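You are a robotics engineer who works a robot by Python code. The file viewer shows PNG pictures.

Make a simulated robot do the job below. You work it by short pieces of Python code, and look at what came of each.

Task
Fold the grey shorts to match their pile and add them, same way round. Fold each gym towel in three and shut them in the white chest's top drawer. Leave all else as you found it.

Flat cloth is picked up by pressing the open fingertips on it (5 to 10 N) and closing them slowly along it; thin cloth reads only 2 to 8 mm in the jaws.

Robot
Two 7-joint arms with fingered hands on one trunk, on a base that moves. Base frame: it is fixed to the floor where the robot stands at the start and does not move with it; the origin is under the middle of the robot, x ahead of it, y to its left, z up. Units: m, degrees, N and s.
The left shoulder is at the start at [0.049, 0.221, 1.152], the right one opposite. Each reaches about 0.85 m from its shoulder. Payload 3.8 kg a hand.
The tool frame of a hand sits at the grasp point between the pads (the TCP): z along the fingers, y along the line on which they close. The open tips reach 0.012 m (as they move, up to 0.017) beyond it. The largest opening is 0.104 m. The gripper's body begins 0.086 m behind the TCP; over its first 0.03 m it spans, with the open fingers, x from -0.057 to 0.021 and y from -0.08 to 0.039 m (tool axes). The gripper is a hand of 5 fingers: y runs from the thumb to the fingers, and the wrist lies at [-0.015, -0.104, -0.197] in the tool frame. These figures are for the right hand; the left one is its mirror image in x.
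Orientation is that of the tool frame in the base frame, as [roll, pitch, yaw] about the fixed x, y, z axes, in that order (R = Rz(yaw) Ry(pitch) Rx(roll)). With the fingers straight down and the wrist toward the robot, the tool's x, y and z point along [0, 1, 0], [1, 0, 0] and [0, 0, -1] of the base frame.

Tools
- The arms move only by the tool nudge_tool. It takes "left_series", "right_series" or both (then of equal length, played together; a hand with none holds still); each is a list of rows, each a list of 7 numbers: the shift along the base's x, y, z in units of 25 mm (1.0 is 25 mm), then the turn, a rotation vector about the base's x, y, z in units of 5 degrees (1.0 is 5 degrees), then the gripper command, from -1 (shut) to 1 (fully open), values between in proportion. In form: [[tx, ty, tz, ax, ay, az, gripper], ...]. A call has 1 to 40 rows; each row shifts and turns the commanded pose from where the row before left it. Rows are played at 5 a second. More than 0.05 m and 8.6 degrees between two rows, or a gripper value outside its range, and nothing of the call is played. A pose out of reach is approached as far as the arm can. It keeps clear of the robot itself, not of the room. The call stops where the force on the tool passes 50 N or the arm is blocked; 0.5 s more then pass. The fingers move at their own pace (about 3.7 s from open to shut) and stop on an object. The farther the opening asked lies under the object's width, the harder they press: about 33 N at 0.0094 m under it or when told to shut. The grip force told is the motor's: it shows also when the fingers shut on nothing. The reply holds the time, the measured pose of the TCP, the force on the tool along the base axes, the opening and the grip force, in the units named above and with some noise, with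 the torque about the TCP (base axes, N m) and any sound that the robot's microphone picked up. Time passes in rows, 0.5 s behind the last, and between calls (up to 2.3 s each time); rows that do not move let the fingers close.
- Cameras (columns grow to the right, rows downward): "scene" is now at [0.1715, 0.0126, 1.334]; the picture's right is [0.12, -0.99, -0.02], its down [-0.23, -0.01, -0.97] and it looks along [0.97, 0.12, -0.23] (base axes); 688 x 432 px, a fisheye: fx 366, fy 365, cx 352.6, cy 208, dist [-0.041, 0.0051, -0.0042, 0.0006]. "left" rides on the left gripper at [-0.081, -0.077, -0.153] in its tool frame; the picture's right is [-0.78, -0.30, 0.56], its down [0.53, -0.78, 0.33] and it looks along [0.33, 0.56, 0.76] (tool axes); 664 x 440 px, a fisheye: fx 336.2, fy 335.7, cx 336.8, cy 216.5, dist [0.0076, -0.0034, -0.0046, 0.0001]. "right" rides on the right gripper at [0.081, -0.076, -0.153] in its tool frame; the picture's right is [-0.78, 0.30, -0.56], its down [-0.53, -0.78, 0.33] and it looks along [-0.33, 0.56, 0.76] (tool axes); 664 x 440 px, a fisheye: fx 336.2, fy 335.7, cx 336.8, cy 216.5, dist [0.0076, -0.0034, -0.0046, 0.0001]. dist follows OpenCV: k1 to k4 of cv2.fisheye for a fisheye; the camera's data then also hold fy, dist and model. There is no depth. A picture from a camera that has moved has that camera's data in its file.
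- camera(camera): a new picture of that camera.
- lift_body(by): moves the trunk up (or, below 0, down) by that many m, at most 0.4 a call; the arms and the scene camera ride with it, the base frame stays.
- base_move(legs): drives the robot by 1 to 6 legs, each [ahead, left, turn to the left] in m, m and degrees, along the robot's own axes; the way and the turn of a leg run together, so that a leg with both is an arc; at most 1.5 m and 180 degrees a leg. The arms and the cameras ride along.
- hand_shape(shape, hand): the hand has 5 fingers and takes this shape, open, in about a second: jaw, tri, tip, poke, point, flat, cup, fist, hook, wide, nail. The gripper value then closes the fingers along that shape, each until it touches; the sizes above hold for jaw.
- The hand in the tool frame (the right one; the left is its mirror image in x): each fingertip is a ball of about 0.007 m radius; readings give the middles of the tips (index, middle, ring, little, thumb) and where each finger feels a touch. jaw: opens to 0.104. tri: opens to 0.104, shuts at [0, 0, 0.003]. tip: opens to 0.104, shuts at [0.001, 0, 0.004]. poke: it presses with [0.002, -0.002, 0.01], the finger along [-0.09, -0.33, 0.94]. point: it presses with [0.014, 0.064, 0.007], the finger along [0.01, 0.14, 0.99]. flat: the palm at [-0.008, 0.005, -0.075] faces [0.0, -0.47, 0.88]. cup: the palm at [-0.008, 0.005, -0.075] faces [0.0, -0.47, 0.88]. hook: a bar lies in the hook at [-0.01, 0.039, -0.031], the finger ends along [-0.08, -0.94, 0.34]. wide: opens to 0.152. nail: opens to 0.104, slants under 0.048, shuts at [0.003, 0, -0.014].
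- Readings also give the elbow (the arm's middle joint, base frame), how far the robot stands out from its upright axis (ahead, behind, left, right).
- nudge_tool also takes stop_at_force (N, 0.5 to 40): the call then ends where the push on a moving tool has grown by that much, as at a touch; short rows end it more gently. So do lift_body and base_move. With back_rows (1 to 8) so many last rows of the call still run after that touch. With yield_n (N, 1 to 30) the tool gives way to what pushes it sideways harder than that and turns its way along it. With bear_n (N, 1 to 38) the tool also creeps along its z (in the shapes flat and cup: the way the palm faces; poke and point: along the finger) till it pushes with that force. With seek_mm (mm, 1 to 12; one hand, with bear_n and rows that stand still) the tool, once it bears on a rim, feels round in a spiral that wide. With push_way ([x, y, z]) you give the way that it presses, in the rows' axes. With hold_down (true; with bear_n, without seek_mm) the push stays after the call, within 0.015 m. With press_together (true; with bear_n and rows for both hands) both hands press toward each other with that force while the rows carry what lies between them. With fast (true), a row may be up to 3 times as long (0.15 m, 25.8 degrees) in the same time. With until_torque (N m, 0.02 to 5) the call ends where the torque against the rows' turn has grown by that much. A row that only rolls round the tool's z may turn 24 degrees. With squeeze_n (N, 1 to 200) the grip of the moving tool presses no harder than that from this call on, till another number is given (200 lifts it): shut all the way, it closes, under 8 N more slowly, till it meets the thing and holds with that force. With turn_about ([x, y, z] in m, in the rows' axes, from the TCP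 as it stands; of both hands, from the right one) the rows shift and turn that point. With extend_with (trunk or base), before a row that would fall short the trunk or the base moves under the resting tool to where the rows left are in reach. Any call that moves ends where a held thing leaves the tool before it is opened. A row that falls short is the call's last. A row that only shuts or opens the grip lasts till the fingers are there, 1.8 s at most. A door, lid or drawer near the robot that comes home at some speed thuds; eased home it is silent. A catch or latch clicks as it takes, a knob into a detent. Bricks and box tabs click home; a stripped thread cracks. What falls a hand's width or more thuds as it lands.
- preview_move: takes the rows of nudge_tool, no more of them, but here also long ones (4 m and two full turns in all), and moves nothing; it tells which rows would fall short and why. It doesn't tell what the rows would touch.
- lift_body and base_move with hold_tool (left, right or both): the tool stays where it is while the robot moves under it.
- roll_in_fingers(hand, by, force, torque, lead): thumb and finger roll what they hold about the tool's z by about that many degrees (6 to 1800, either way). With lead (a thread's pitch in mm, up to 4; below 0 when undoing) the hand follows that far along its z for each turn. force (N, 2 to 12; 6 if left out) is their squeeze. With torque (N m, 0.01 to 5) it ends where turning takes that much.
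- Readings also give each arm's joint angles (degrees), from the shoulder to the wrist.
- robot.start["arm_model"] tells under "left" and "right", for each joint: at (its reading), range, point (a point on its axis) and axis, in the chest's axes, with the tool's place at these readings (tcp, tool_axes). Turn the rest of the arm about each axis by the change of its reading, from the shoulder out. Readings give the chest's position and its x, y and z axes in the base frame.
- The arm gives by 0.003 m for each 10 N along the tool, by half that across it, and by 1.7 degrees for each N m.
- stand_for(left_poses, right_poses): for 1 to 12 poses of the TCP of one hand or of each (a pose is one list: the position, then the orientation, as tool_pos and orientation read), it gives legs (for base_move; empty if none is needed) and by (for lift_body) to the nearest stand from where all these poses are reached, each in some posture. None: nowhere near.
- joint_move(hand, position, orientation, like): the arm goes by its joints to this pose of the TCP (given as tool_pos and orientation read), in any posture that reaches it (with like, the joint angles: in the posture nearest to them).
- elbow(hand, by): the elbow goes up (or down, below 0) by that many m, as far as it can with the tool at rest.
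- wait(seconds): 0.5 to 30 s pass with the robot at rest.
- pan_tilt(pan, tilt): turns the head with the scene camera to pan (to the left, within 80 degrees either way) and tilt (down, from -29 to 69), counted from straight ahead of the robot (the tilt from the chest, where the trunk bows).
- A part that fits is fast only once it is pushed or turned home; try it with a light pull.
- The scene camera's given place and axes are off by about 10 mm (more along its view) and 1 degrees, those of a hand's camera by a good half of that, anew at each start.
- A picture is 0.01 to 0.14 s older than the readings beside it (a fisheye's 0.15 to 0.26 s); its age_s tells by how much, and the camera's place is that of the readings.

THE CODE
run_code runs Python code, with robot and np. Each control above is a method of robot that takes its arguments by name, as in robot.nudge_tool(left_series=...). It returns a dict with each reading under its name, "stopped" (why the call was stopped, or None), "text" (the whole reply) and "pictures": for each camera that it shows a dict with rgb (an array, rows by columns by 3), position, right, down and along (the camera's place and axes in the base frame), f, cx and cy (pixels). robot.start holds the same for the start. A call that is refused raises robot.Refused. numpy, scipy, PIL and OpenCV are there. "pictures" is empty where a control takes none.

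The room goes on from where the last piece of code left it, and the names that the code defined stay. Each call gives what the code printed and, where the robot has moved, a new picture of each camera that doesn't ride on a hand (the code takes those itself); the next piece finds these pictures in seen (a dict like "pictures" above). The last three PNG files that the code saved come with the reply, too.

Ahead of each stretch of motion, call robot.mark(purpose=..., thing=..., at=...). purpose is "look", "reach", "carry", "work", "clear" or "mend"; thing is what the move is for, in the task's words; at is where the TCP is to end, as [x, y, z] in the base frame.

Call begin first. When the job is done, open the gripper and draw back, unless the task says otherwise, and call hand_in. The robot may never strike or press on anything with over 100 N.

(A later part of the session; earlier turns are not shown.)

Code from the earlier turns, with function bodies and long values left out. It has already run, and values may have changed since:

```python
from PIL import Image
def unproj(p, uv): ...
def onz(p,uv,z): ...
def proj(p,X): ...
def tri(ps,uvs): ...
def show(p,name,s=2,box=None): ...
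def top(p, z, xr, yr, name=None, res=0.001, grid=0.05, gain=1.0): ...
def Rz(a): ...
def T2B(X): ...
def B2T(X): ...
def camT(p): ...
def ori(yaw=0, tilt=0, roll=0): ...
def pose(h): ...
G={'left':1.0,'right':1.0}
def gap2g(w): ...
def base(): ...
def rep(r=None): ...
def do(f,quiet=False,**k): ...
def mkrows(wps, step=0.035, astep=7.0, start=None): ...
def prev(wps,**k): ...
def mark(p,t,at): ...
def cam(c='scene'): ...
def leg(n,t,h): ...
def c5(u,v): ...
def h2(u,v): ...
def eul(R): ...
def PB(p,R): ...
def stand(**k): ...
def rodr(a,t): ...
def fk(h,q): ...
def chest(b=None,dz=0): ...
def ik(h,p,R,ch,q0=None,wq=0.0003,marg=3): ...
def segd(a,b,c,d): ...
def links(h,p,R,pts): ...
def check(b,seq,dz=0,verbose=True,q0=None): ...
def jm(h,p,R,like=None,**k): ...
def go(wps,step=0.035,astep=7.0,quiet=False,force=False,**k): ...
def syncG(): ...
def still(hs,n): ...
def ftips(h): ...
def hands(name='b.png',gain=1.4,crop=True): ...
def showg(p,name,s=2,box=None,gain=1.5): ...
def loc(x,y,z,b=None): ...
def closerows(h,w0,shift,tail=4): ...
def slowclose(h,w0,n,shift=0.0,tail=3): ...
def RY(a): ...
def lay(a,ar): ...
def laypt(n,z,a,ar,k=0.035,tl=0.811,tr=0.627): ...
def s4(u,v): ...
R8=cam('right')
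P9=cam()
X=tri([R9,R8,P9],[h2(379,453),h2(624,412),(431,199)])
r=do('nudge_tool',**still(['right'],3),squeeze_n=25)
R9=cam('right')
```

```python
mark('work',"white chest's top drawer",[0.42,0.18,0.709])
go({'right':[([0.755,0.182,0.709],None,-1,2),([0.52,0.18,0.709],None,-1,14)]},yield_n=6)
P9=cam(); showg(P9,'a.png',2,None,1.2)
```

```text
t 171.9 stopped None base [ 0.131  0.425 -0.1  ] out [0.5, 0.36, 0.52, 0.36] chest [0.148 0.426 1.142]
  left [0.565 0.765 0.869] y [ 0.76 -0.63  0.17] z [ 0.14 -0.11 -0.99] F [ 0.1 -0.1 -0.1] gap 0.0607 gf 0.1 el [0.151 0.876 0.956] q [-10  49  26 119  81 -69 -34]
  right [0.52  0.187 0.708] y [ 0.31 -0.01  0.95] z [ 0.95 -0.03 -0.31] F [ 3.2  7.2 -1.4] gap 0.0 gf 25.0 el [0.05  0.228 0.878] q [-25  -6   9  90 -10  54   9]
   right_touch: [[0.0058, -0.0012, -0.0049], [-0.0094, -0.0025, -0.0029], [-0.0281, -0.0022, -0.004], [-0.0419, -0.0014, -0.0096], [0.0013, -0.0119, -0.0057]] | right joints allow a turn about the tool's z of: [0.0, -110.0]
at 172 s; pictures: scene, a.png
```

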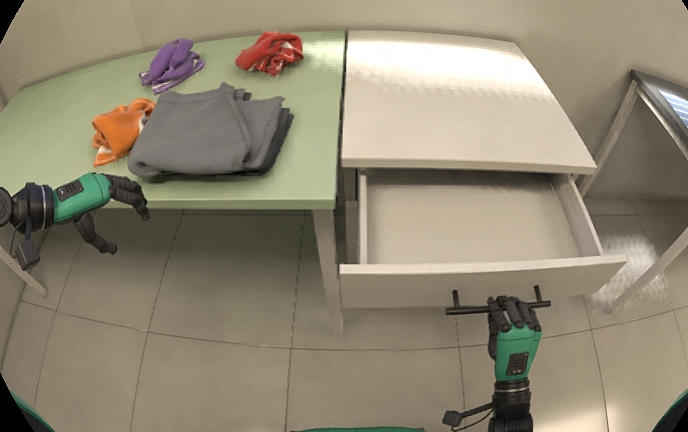

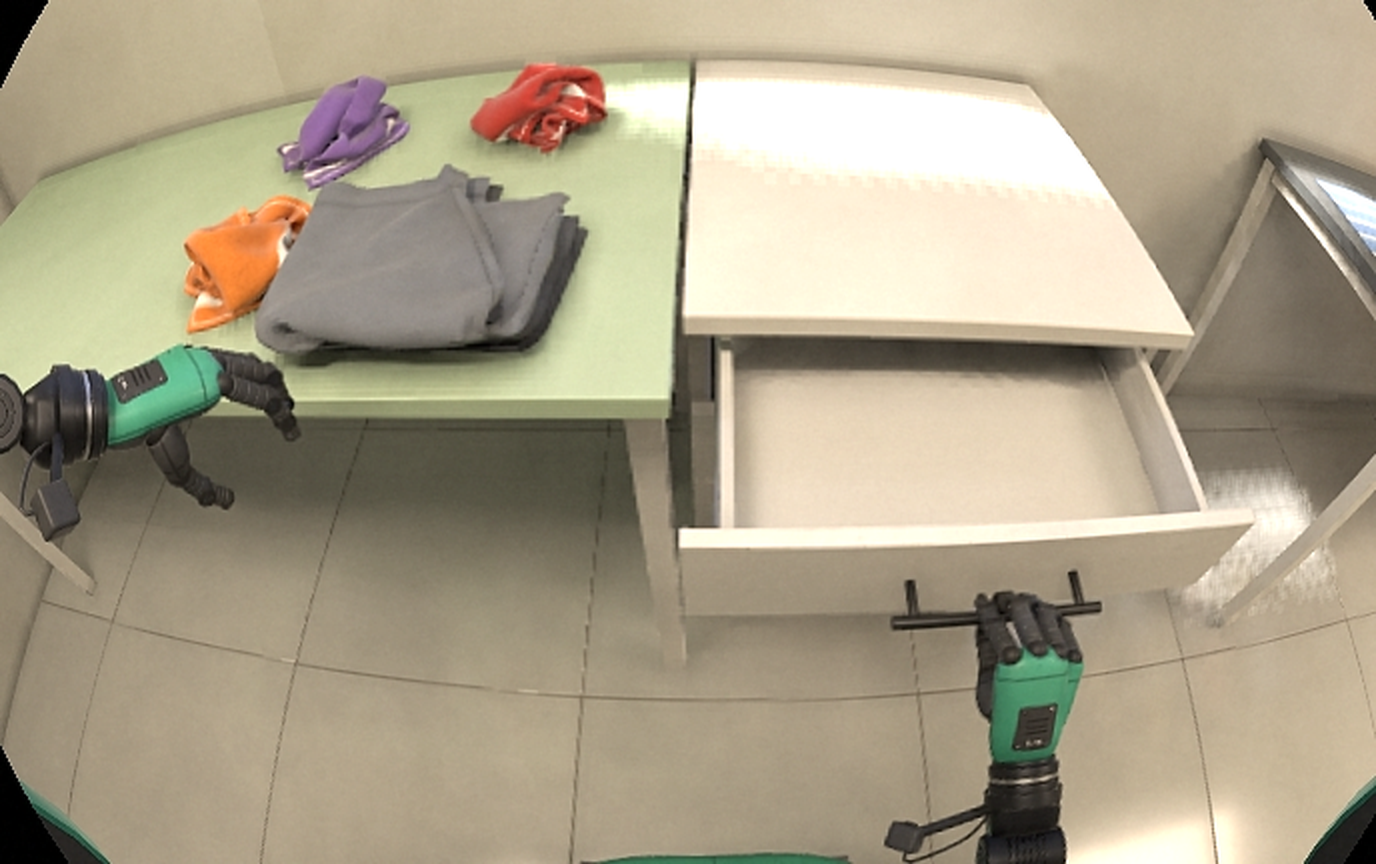

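```python
go({'right':[([0.39,0.194,0.708],None,-1,10)]},stop_at_force=10)
P9=cam(); showg(P9,'a.png',2,None,1.2)
```

```text
t 177.5 stopped None base [ 0.131  0.425 -0.1  ] out [0.5, 0.36, 0.52, 0.36] chest [0.149 0.426 1.142]
  left [0.565 0.765 0.869] y [ 0.76 -0.63  0.17] z [ 0.14 -0.11 -0.99] F [ 0.3  0.  -0.2] gap 0.0607 gf 0.1 el [0.151 0.876 0.956] q [-10  49  26 119  81 -69 -34]
  right [0.391 0.192 0.708] y [ 0.31 -0.01  0.95] z [ 0.95 -0.04 -0.31] F [ 4.7  5.5 -3.9] gap 0.0 gf 25.3 el [-0.018  0.144  0.936] q [-43  12  -8  94  17  69 -10]
   right_touch: [[0.0058, -0.0012, -0.0063], [-0.0095, -0.0033, -0.0028], [-0.028, -0.002, -0.0036], [-0.0423, -0.0009, -0.01], [0.0011, -0.0121, -0.0075]] | right joints allow a turn about the tool's z of: [10.0, -230.0]
at 177 s; pictures: scene, a.png
```

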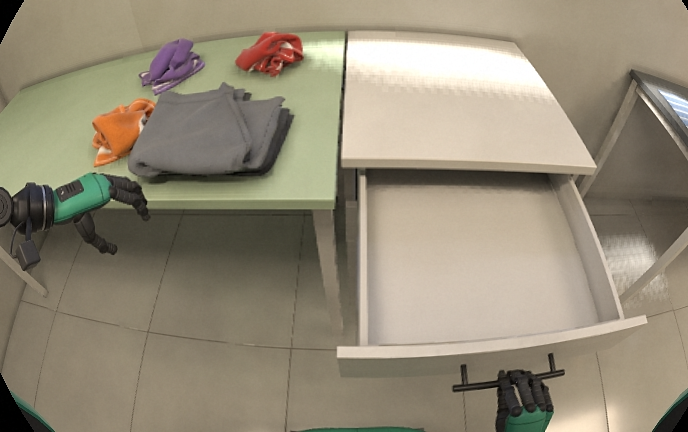

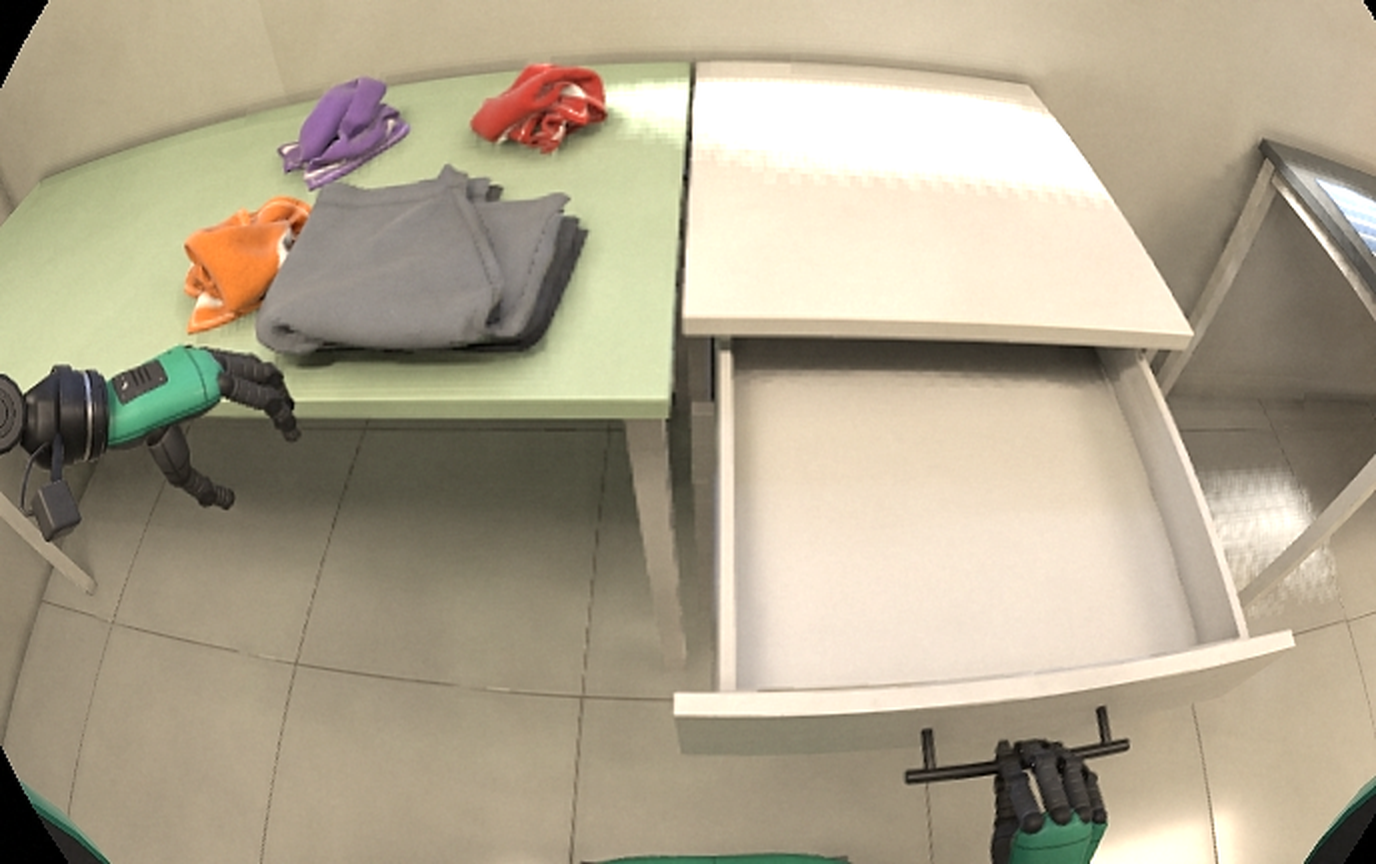

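```python
mark('clear',"white chest's top drawer",[0.56,0.12,0.98])
go({'right':[([0.391,0.192,0.708],None,gap2g(0.04),2),([0.345,0.18,0.72],None,gap2g(0.045),3),([0.345,0.14,0.80],ori(10,60),None,3),([0.42,0.10,0.89],ori(15,45),gap2g(0.06)),([0.56,0.13,0.98],ori(25,20),gap2g(0.06))],
    'left':[(None,None,None),(None,None,None),([0.565,0.76,0.90],None,None),([0.57,0.75,0.95],None,None),([0.58,0.73,0.99],ori(-25,10),gap2g(0.06))]},squeeze_n=200)
P9=cam(); 
for z in (0.75,0.77,0.78): print(z,onz(P9,[(367,345),(620,319),(365,175),(570,176),(337,347),(646,315)],z).round(3).tolist())
showg(P9,'a.png',2,None,1.2)
```

```text
NOT RUN (rows from 0 of 17): right hand would fall short: row 13, 14, 15, 16, 17 (row 13: joint 4 at its end (1 is at the shoulder); short by 0.032 m and 5.0 degrees; another posture of the arm reaches the last pose; with extend_with the robot looks for a place from which the rows are in reach)
Traceback (most recent call last):
  File "code62", line 2, in <module>
    go({'right':[([0.391,0.192,0.708],None,gap2g(0.04),2),([0.345,0.18,0.72],None,gap2g(0.045),3),([0.345,0.14,0.80],ori(10,60),None,3),([0.42,0.10,0.89],ori(15,45),gap2g(0.06)),([0.56,0.13,0.98],ori(25,20),gap2g(0.06))],
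    ~~^^^^^^^^^^^^^^^^^^^^^^^^^^^^^^^^^^^^^^^^^^^^^^^^^^^^^^^^^^^^^^^^^^^^^^^^^^^^^^^^^^^^^^^^^^^^^^^^^^^^^^^^^^^^^^^^^^^^^^^^^^^^^^^^^^^^^^^^^^^^^^^^^^^^^^^^^^^^^^^^^^^^^^^^^^^^^^^^^^^^^^^^^^^^^^^^^^^^^^^^^^^^^^^^^^^^^^^
  File "code19", line 8, in go
    print('NOT RUN (rows from %d of %d):'%(a,n),'\n'.join(l for l in t.split('\n') if 'fingertips at' not in l)); raise RuntimeError('unreachable')
                                                                                                                  ^^^^^^^^^^^^^^^^^^^^^^^^^^^^^^^^^
RuntimeError: unreachable
at 177 s; pictures: scene
```

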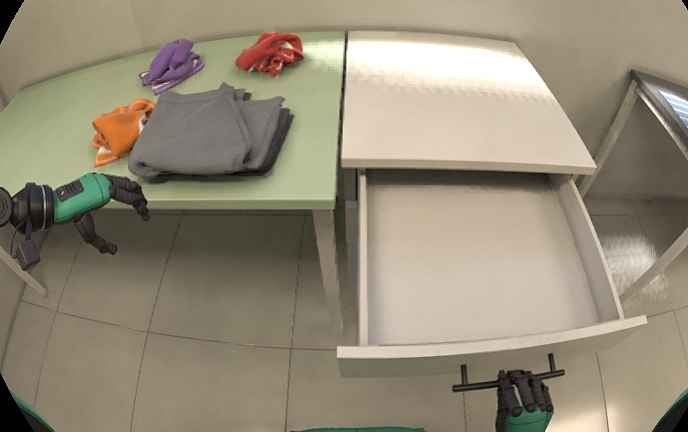

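```python
go({'right':[([0.391,0.192,0.708],None,gap2g(0.04),2),([0.345,0.18,0.72],None,gap2g(0.045),3),([0.35,0.16,0.84],ori(5,72),None,3),([0.50,0.14,0.90],ori(15,55),gap2g(0.06)),([0.61,0.14,0.98],ori(25,25),gap2g(0.06))],
    'left':[(None,None,None),(None,None,None),([0.57,0.76,0.90],None,None),([0.58,0.75,0.95],None,None),([0.60,0.73,0.99],ori(-25,10),gap2g(0.06))]},squeeze_n=200)
P9=cam(); R9=cam('right')
for z in (0.75,0.77,0.78): print(z,onz(P9,[(367,345),(620,319),(365,175),(570,176),(337,347),(646,315)],z).round(3).tolist())
showg(P9,'a.png',2,None,1.2);showg(R9,'b.png',2,None,1.2)
```

```text
t 184.4 stopped None base [ 0.131  0.425 -0.1  ] out [0.53, 0.36, 0.56, 0.58] chest [0.147 0.425 1.143]
  left [0.599 0.731 0.991] y [ 0.89 -0.41  0.17] z [ 0.16 -0.08 -0.98] F [ 0.1  0.2 -0.2] gap 0.0607 gf 0.1 el [0.209 0.915 1.02 ] q [  6  65  20 126  76 -71   3]
  right [0.608 0.139 0.982] y [0.82 0.38 0.42] z [ 0.39  0.17 -0.91] F [ 0.4 -0.3 -0.1] gap 0.0594 gf 0.1 el [ 0.153 -0.086  1.11 ] q [-59  76  66 132  76 -30  10]
   left joints allow a turn about the tool's z of: [180.0, -80.0] | right joints allow a turn about the tool's z of: [140.0, 0.0]
0.75 [[0.451, 0.406, 0.75], [0.448, -0.05, 0.75], [0.785, 0.403, 0.75], [0.797, -0.064, 0.75], [0.448, 0.448, 0.75], [0.443, -0.126, 0.75]]
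0.77 [[0.445, 0.406, 0.77], [0.441, -0.031, 0.77], [0.766, 0.404, 0.77], [0.777, -0.044, 0.77], [0.442, 0.447, 0.77], [0.437, -0.104, 0.77]]
0.78 [[0.441, 0.407, 0.78], [0.438, -0.022, 0.78], [0.756, 0.404, 0.78], [0.767, -0.034, 0.78], [0.438, 0.447, 0.78], [0.434, -0.093, 0.78]]
at 184 s; pictures: scene, a.png, b.png
```

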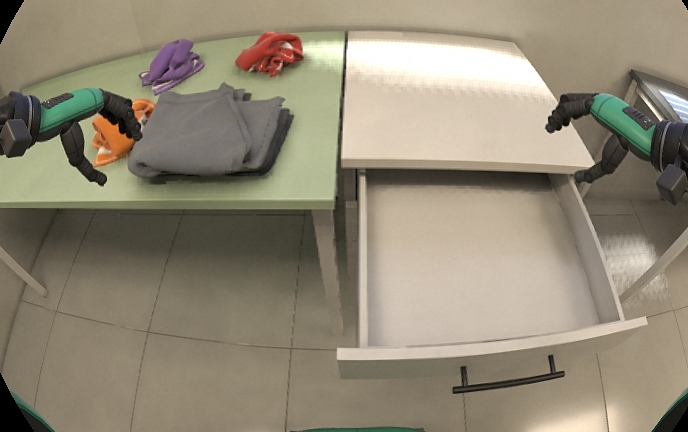

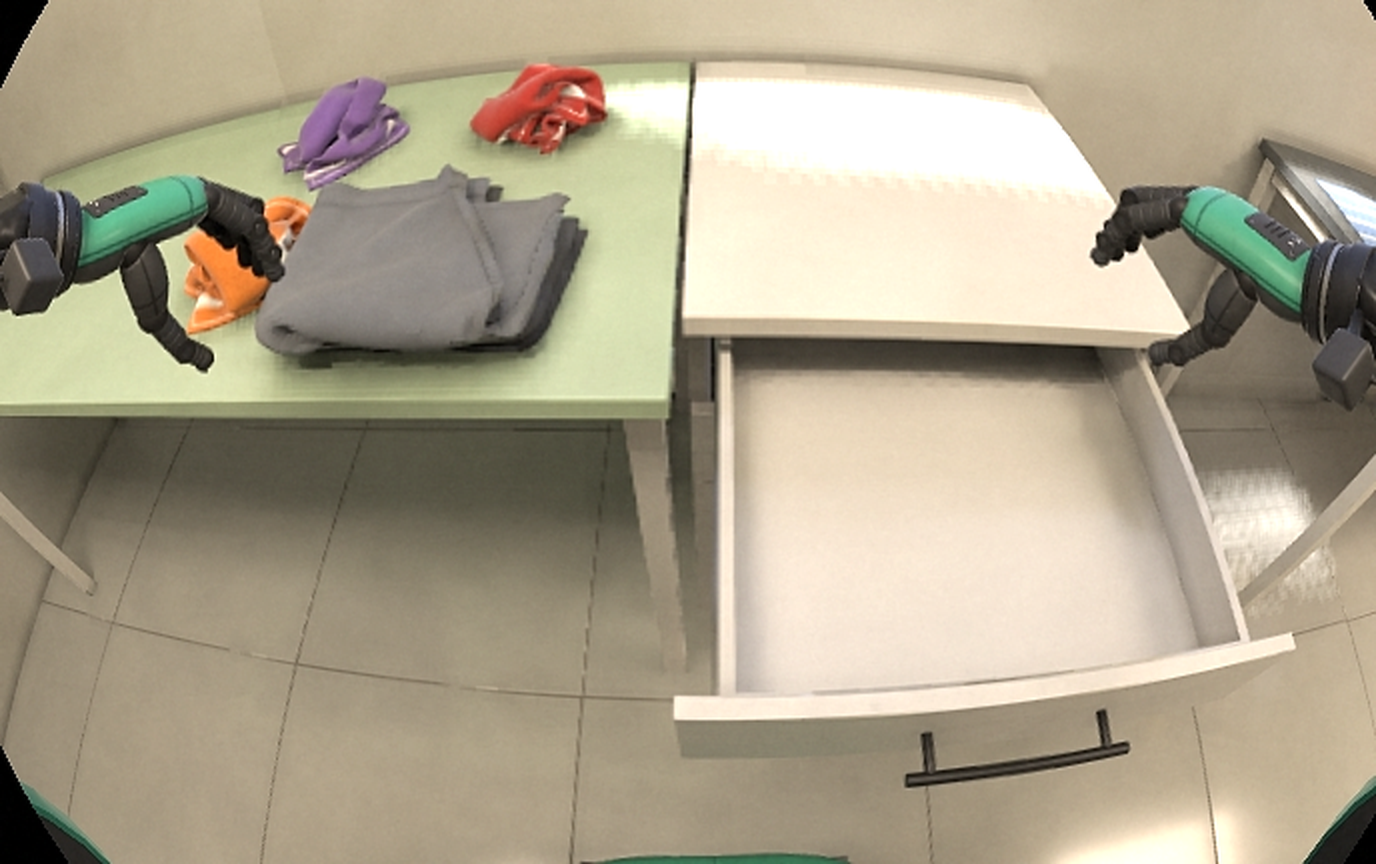

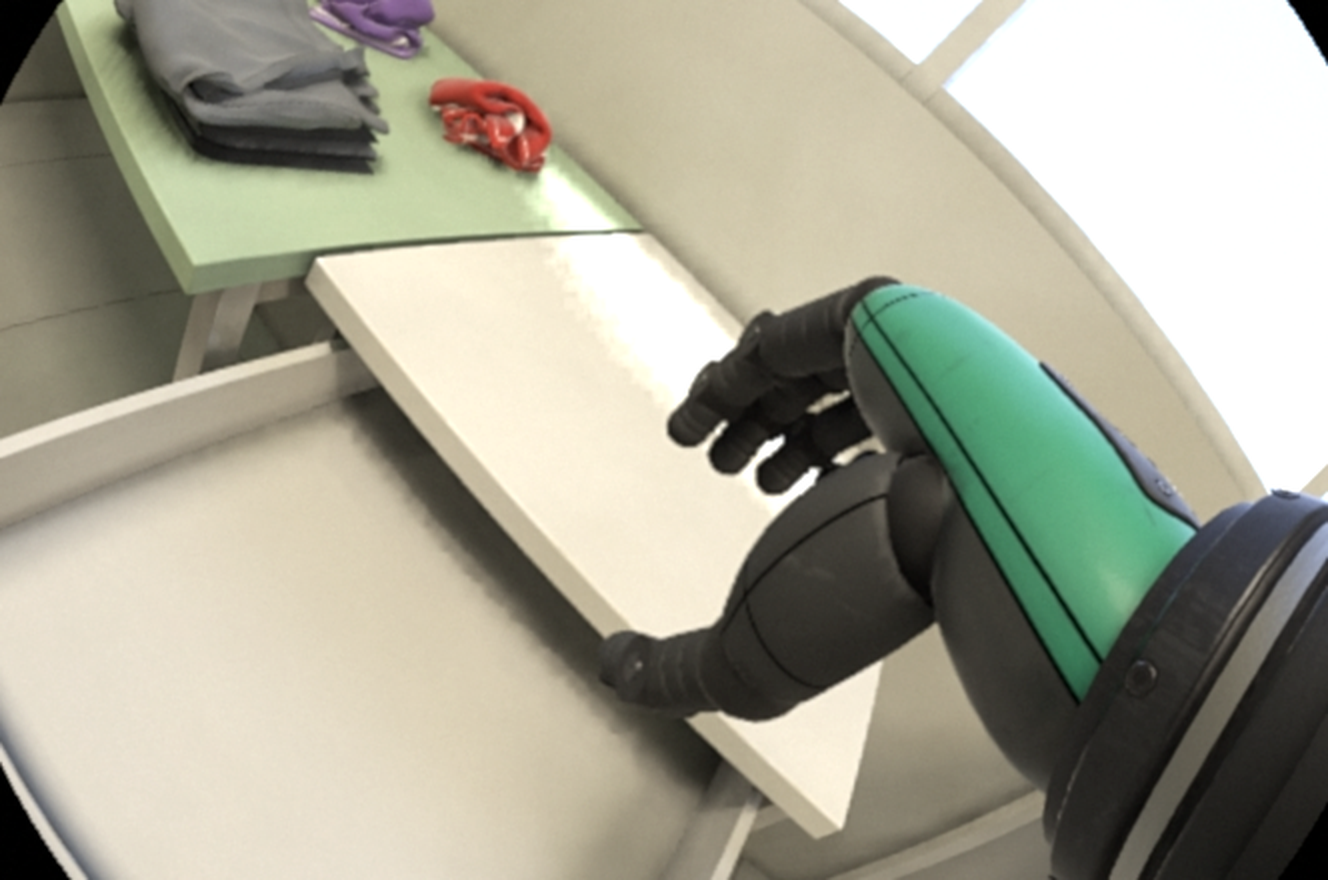

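```python
DR=dict(P=P9,R=R9)
mark('reach','orange gym towel',[0.80,0.98,0.81])
do('lift_body',by=0.12,quiet=True)
do('base_move',legs=[leg(0.13,0.72,0),[0.17,0.18,0]])
P9=cam(); 
top(P9,0.805,(0.65,1.4),(0.5,1.25),'c.png',res=0.0007,grid=0.05,gain=1.1)
```

```text
t 190.7 stopped None base [0.303 0.902 0.3  ] out [0.53, 0.34, 0.56, 0.58] chest [0.288 0.903 1.264]
  left [0.772 1.207 1.11 ] y [ 0.89 -0.41  0.17] z [ 0.15 -0.07 -0.99] F [ 0.2  0.1 -0.4] gap 0.0607 gf 0.1 el [0.377 1.388 1.148] q [ 13  64   6 120  73 -70   2]
  right [0.78  0.616 1.101] y [0.82 0.38 0.42] z [ 0.38  0.17 -0.91] F [ 0.3 -0.1 -0.6] gap 0.0594 gf 0.0 el [0.325 0.4   1.178] q [-17  72  22 126  72 -40   6]
at 191 s; pictures: scene, c.png
```

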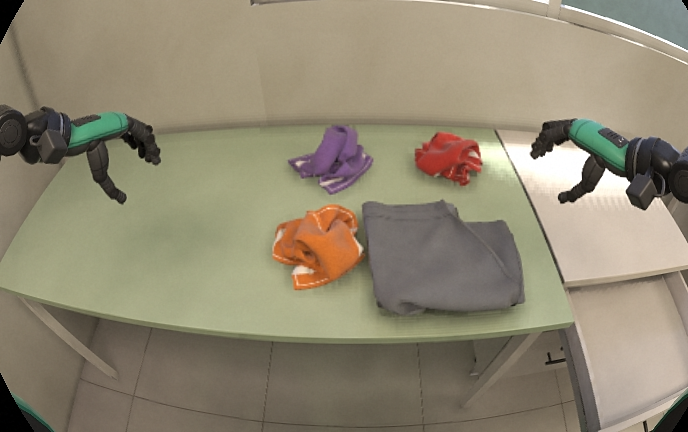

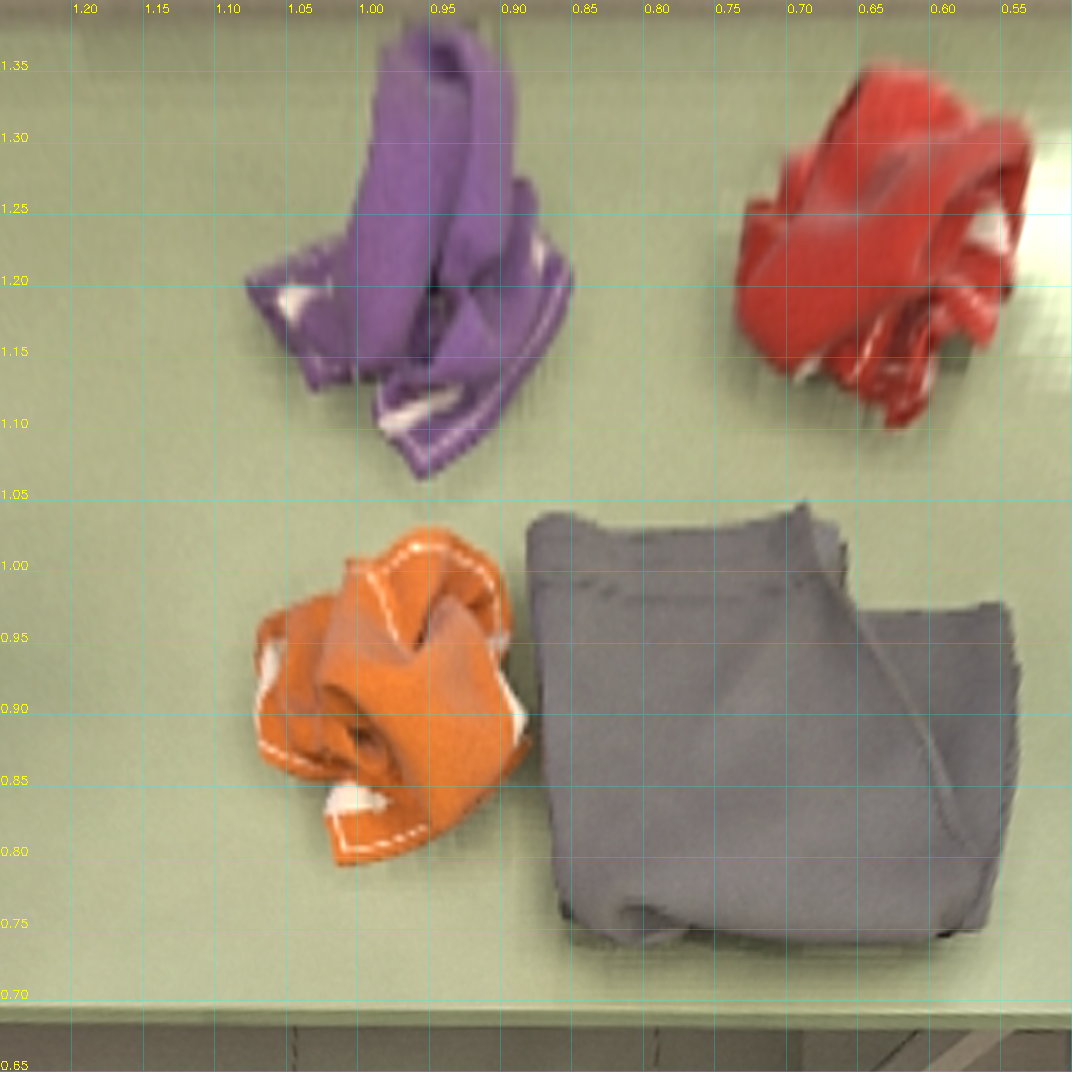

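```python
go({'left':[([0.80,1.04,0.95],ori(-8,5),gap2g(0.04)),([0.805,0.997,0.865],ori(0,3),gap2g(0.036))]})
L9=cam('left'); showg(L9,'b.png',3,(230,120,560,400),1.1)
top(L9,0.80,(0.72,0.94),(0.88,1.12),'c.png',res=0.0004,grid=0.02,gain=1.1)
```

```text
t 193.8 stopped None base [0.303 0.902 0.3  ] out [0.56, 0.34, 0.4, 0.58] chest [0.286 0.901 1.264]
  left [0.804 0.997 0.867] y [1.   0.   0.05] z [ 0.05 -0.   -1.  ] F [ 0.1  0.2 -0.5] gap 0.0366 gf 0.1 el [0.446 1.231 1.018] q [ 24  26 -42 103   5 -73  46]
  right [0.779 0.614 1.102] y [0.82 0.38 0.42] z [ 0.38  0.17 -0.91] F [ 0.2 -0.1 -0.6] gap 0.0594 gf 0.0 el [0.325 0.399 1.178] q [-17  72  22 126  72 -40   6]
   left joints allow a turn about the tool's z of: [200.0, -100.0]
at 194 s; pictures: scene, b.png, c.png
```

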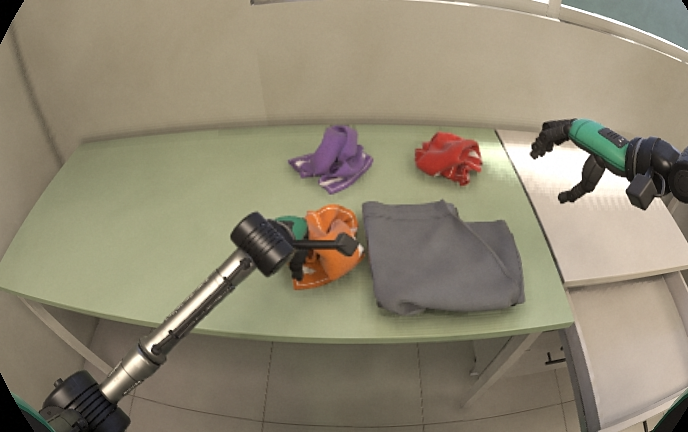

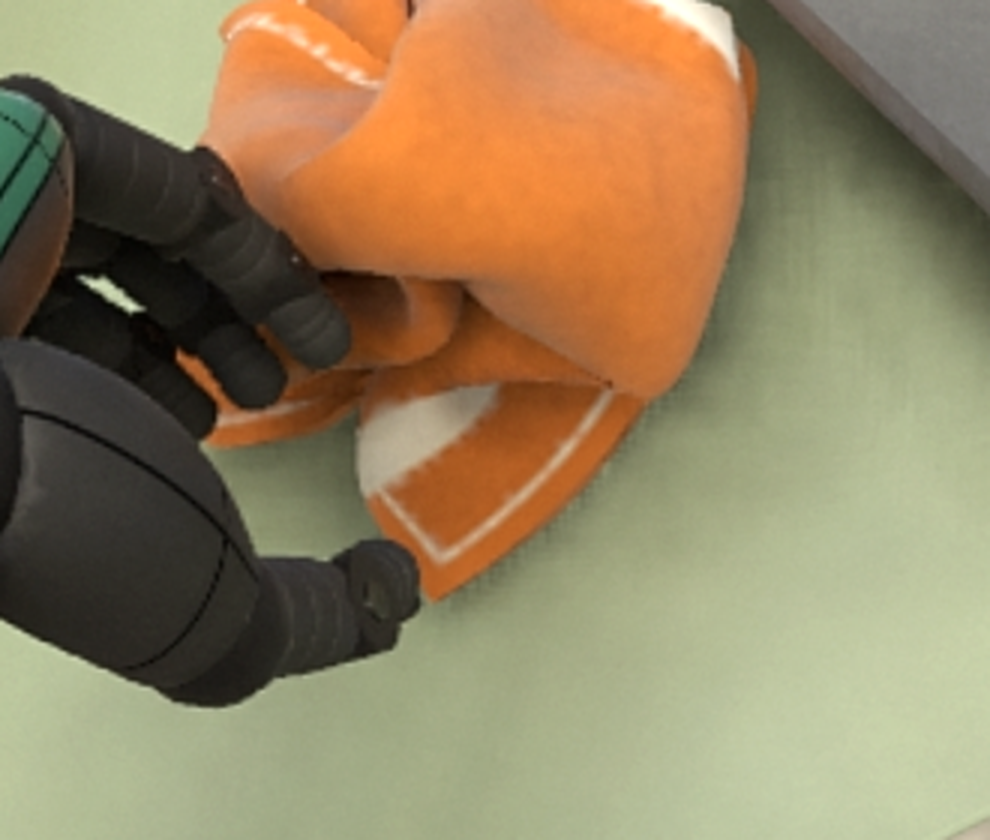

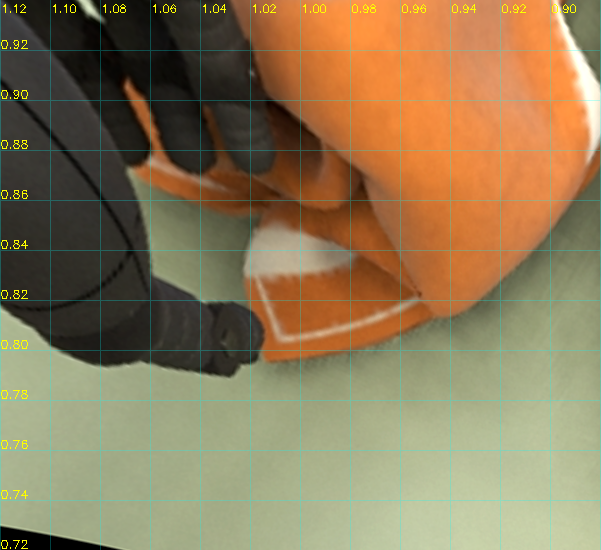

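```python
go({'left':[([0.807,0.998,0.83],ori(0,2),None,2),([0.807,0.998,0.812],None,None,3)]},quiet=True)
r=do('nudge_tool',**still(['left'],6),bear_n=8)
L9=cam('left'); showg(L9,'a.png',3,(230,120,560,400),1.1)
mark('work','orange gym towel',[0.807,0.998,0.807])
G['left']=-1.0
r=do('nudge_tool',**still(['left'],4),bear_n=8)
print(r['left_fingertips'])
L9=cam('left'); showg(L9,'b.png',3,(230,120,560,400),1.1)
```

```text
t 196.8 stopped None base [0.303 0.902 0.3  ] out [0.57, 0.34, 0.39, 0.58] chest [0.285 0.901 1.265]
  left [0.808 0.997 0.808] y [ 1.   -0.01  0.05] z [ 0.05  0.   -1.  ] F [-0.7 -0.   7.7] gap 0.0356 gf 0.0 el [0.439 1.219 1.01 ] q [ 22  23 -44  94   2 -64  47]
  right [0.778 0.614 1.102] y [0.82 0.38 0.42] z [ 0.39  0.17 -0.91] F [ 0.4 -0.2 -0.4] gap 0.0594 gf 0.1 el [0.325 0.399 1.178] q [-17  72  22 126  72 -40   6]
   left joints allow a turn about the tool's z of: [130.0, -120.0]
t 199.7 stopped None base [0.303 0.902 0.3  ] out [0.56, 0.34, 0.39, 0.58] chest [0.285 0.901 1.264]
  left [0.808 0.997 0.808] y [ 1.   -0.    0.04] z [ 0.04  0.01 -1.  ] F [ 0.2 -0.5  8.4] gap 0.0 gf 32.5 el [0.44  1.219 1.01 ] q [ 22  23 -44  94   2 -64  47]
  right [0.778 0.614 1.102] y [0.82 0.38 0.42] z [ 0.39  0.17 -0.91] F [-0.1  0.2 -0.3] gap 0.0594 gf 0.0 el [0.325 0.399 1.178] q [-17  72  22 126  72 -40   6]
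   left joints allow a turn about the tool's z of: [130.0, -120.0]
[[-0.0071, 0.0064, 0.0037], [0.0135, 0.0036, 0.0031], [0.0274, 0.0004, -0.0001], [0.0417, 0.002, -0.0122], [0.0008, -0.0065, 0.0027]]
at 200 s; pictures: scene, a.png, b.png
```

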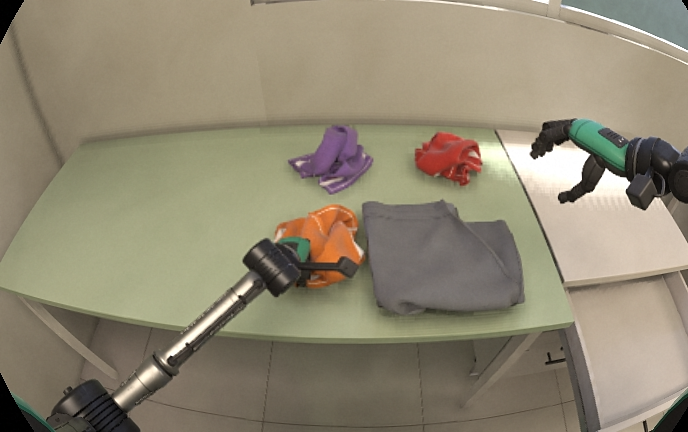

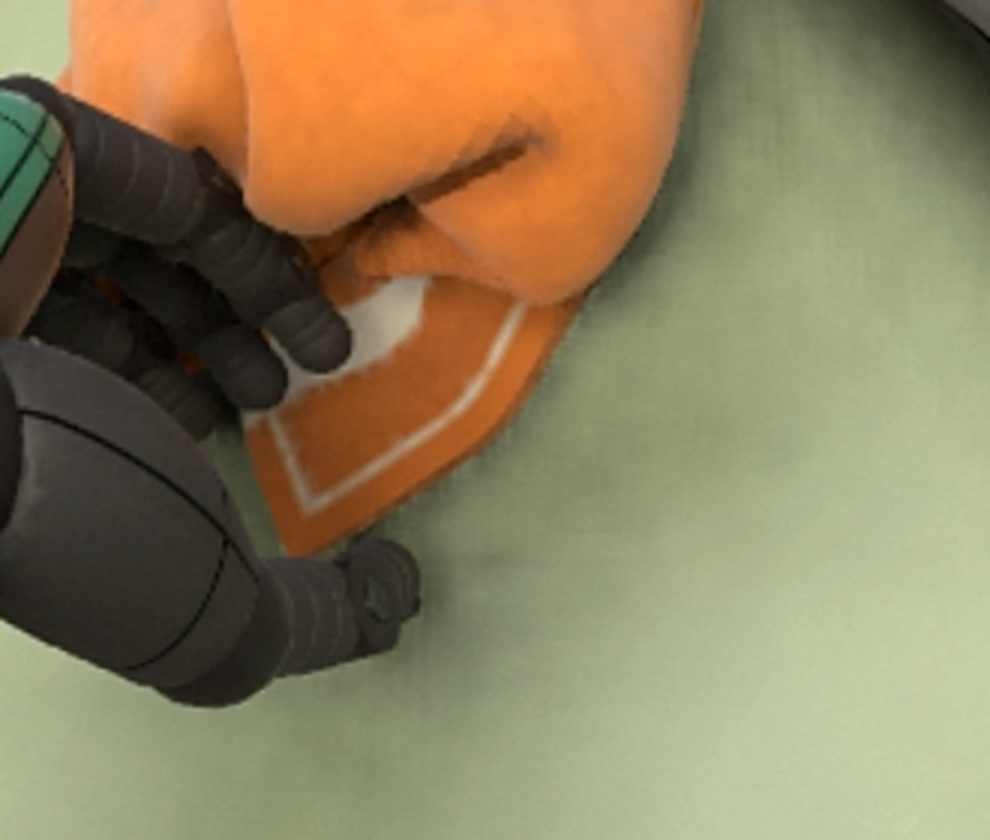

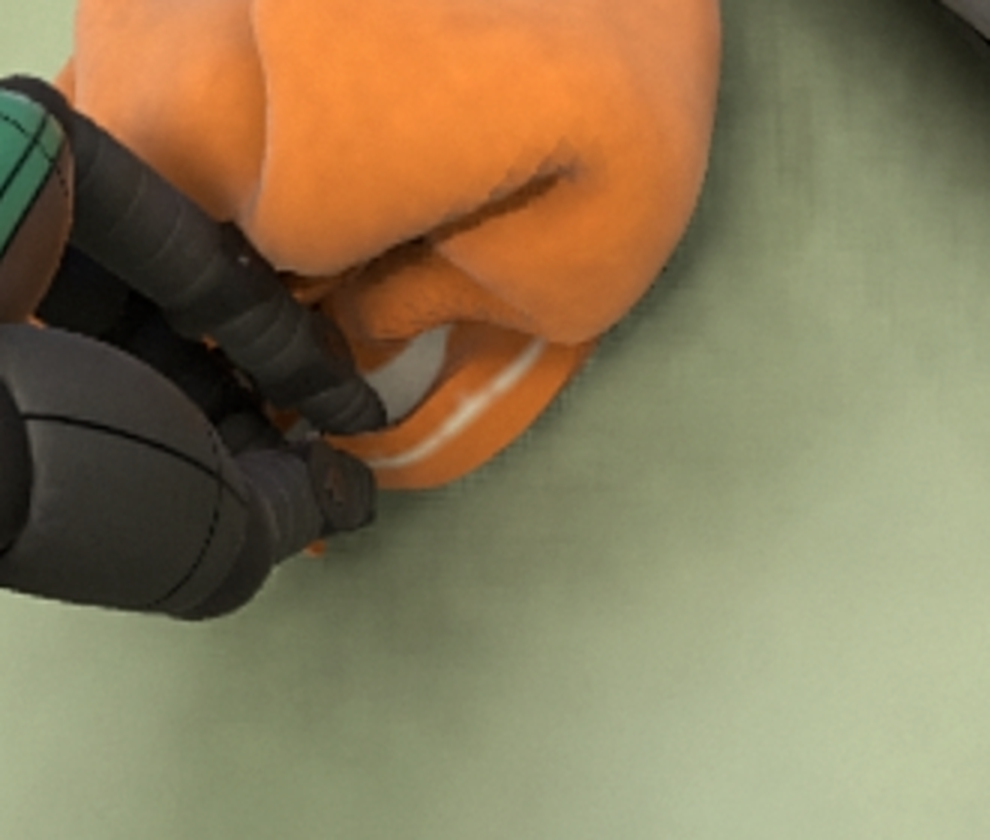

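```python
go({'left':[([0.808,1.005,0.85],None,-1,4),([0.82,1.07,1.0],ori(-5,5),-1,7)]})
L9=cam('left'); showg(L9,'b.png',2,None,1.1)
```

```text
t 203.1 stopped None base [0.303 0.902 0.3  ] out [0.56, 0.34, 0.46, 0.58] chest [0.286 0.901 1.265]
  left [0.82  1.07  0.995] y [ 0.99 -0.09  0.08] z [ 0.08 -0.01 -1.  ] F [ 0.   0.  -0.7] gap 0.0 gf 33.2 el [0.462 1.285 1.061] q [ 30  36 -30 115  26 -81  34]
  right [0.779 0.614 1.102] y [0.82 0.38 0.42] z [ 0.38  0.17 -0.91] F [ 0.1  0.2 -0.7] gap 0.0594 gf 0.0 el [0.325 0.399 1.179] q [-17  72  22 126  72 -40   6]
   left joints allow a turn about the tool's z of: [200.0, -60.0]
at 203 s; pictures: scene, b.png
```

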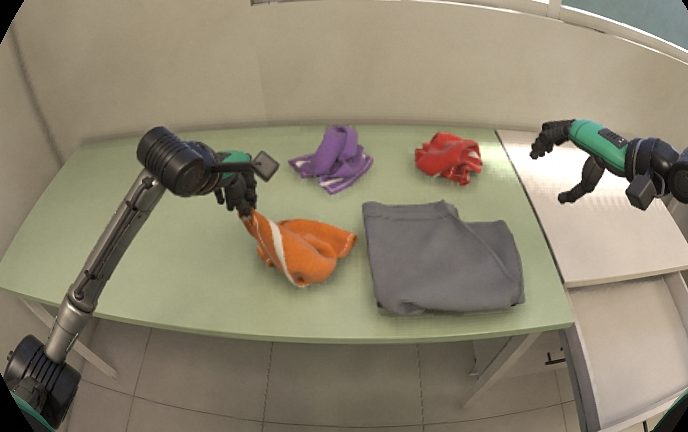

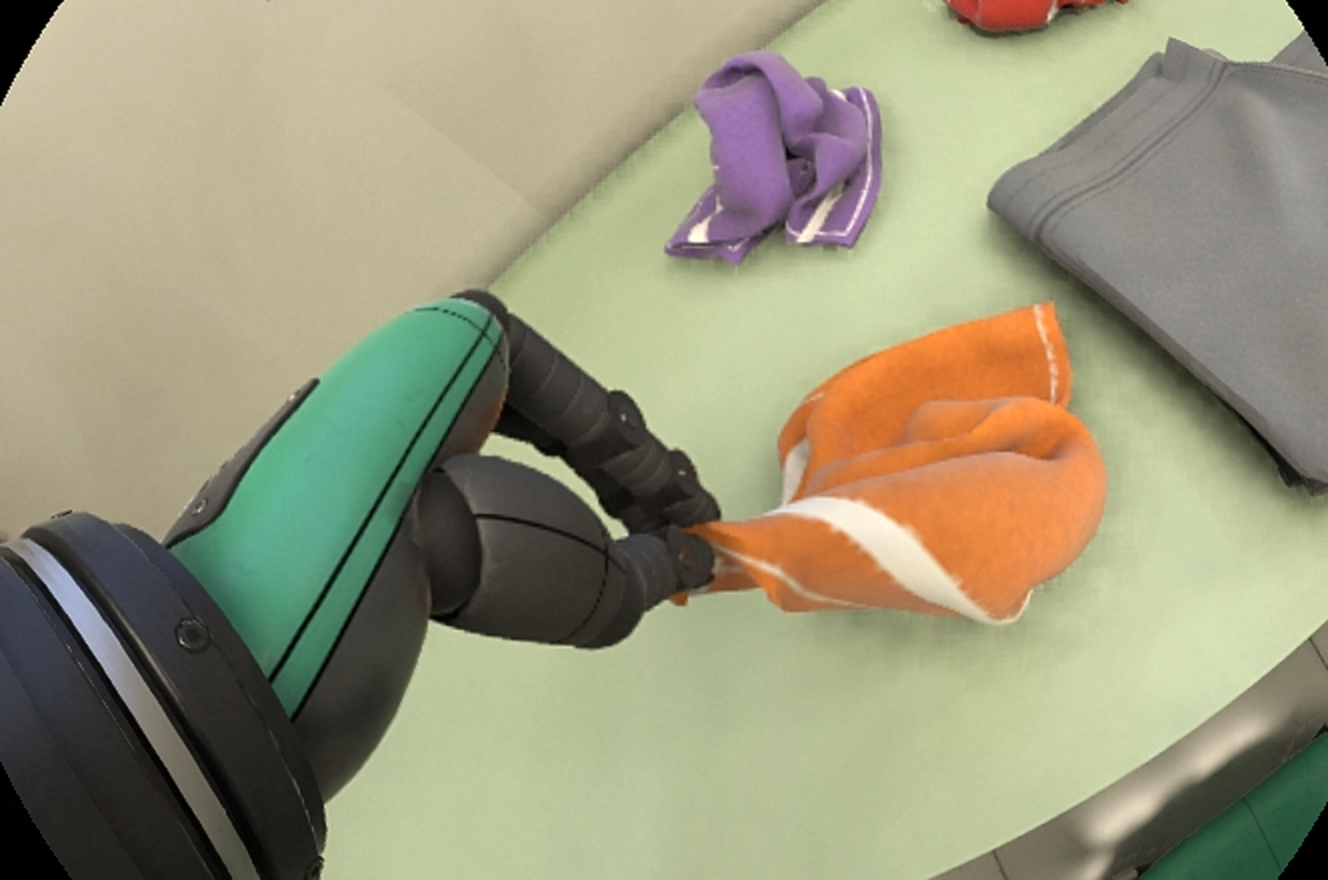

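```python
go({'left':[([0.85,1.06,1.15],ori(-10,18),-1,6),([0.86,1.03,1.28],ori(-15,32),-1,6)]},quiet=True)
do('lift_body',by=0.10,quiet=True)
P9=cam(); showg(P9,'c.png',2,None,1.1)
do('base_move',legs=[leg(0.30,1.33,0)])
def views(gain=1.1,s=1.5):
    P,L,R=cam(),cam('left'),cam('right'); showg(P,'a.png',2,None,gain)
    Image.fromarray(np.clip(np.hstack([L['rgb'],R['rgb']])*gain,0,255).astype(np.uint8)).save('b.png')
    return P,L,R
P9,L9,R9=views()
```

```text
t 211.7 stopped None base [0.294 1.33  1.   ] out [0.58, 0.34, 0.42, 0.56] chest [0.27  1.327 1.365]
  left [0.852 1.466 1.38 ] y [ 0.82 -0.21  0.53] z [ 0.52 -0.13 -0.85] F [ 1.2 -0.1 -1.2] gap 0.0 gf 32.9 el [0.533 1.68  1.231] q [ 54  27 -21 115  31 -83  23]
  right [0.779 1.049 1.201] y [0.82 0.39 0.42] z [ 0.38  0.18 -0.91] F [ 0.7  0.3 -0.2] gap 0.0594 gf 0.1 el [0.333 0.846 1.235] q [ -6  63  14 124  69 -48   1]
at 212 s; pictures: scene, c.png, a.png, b.png
```

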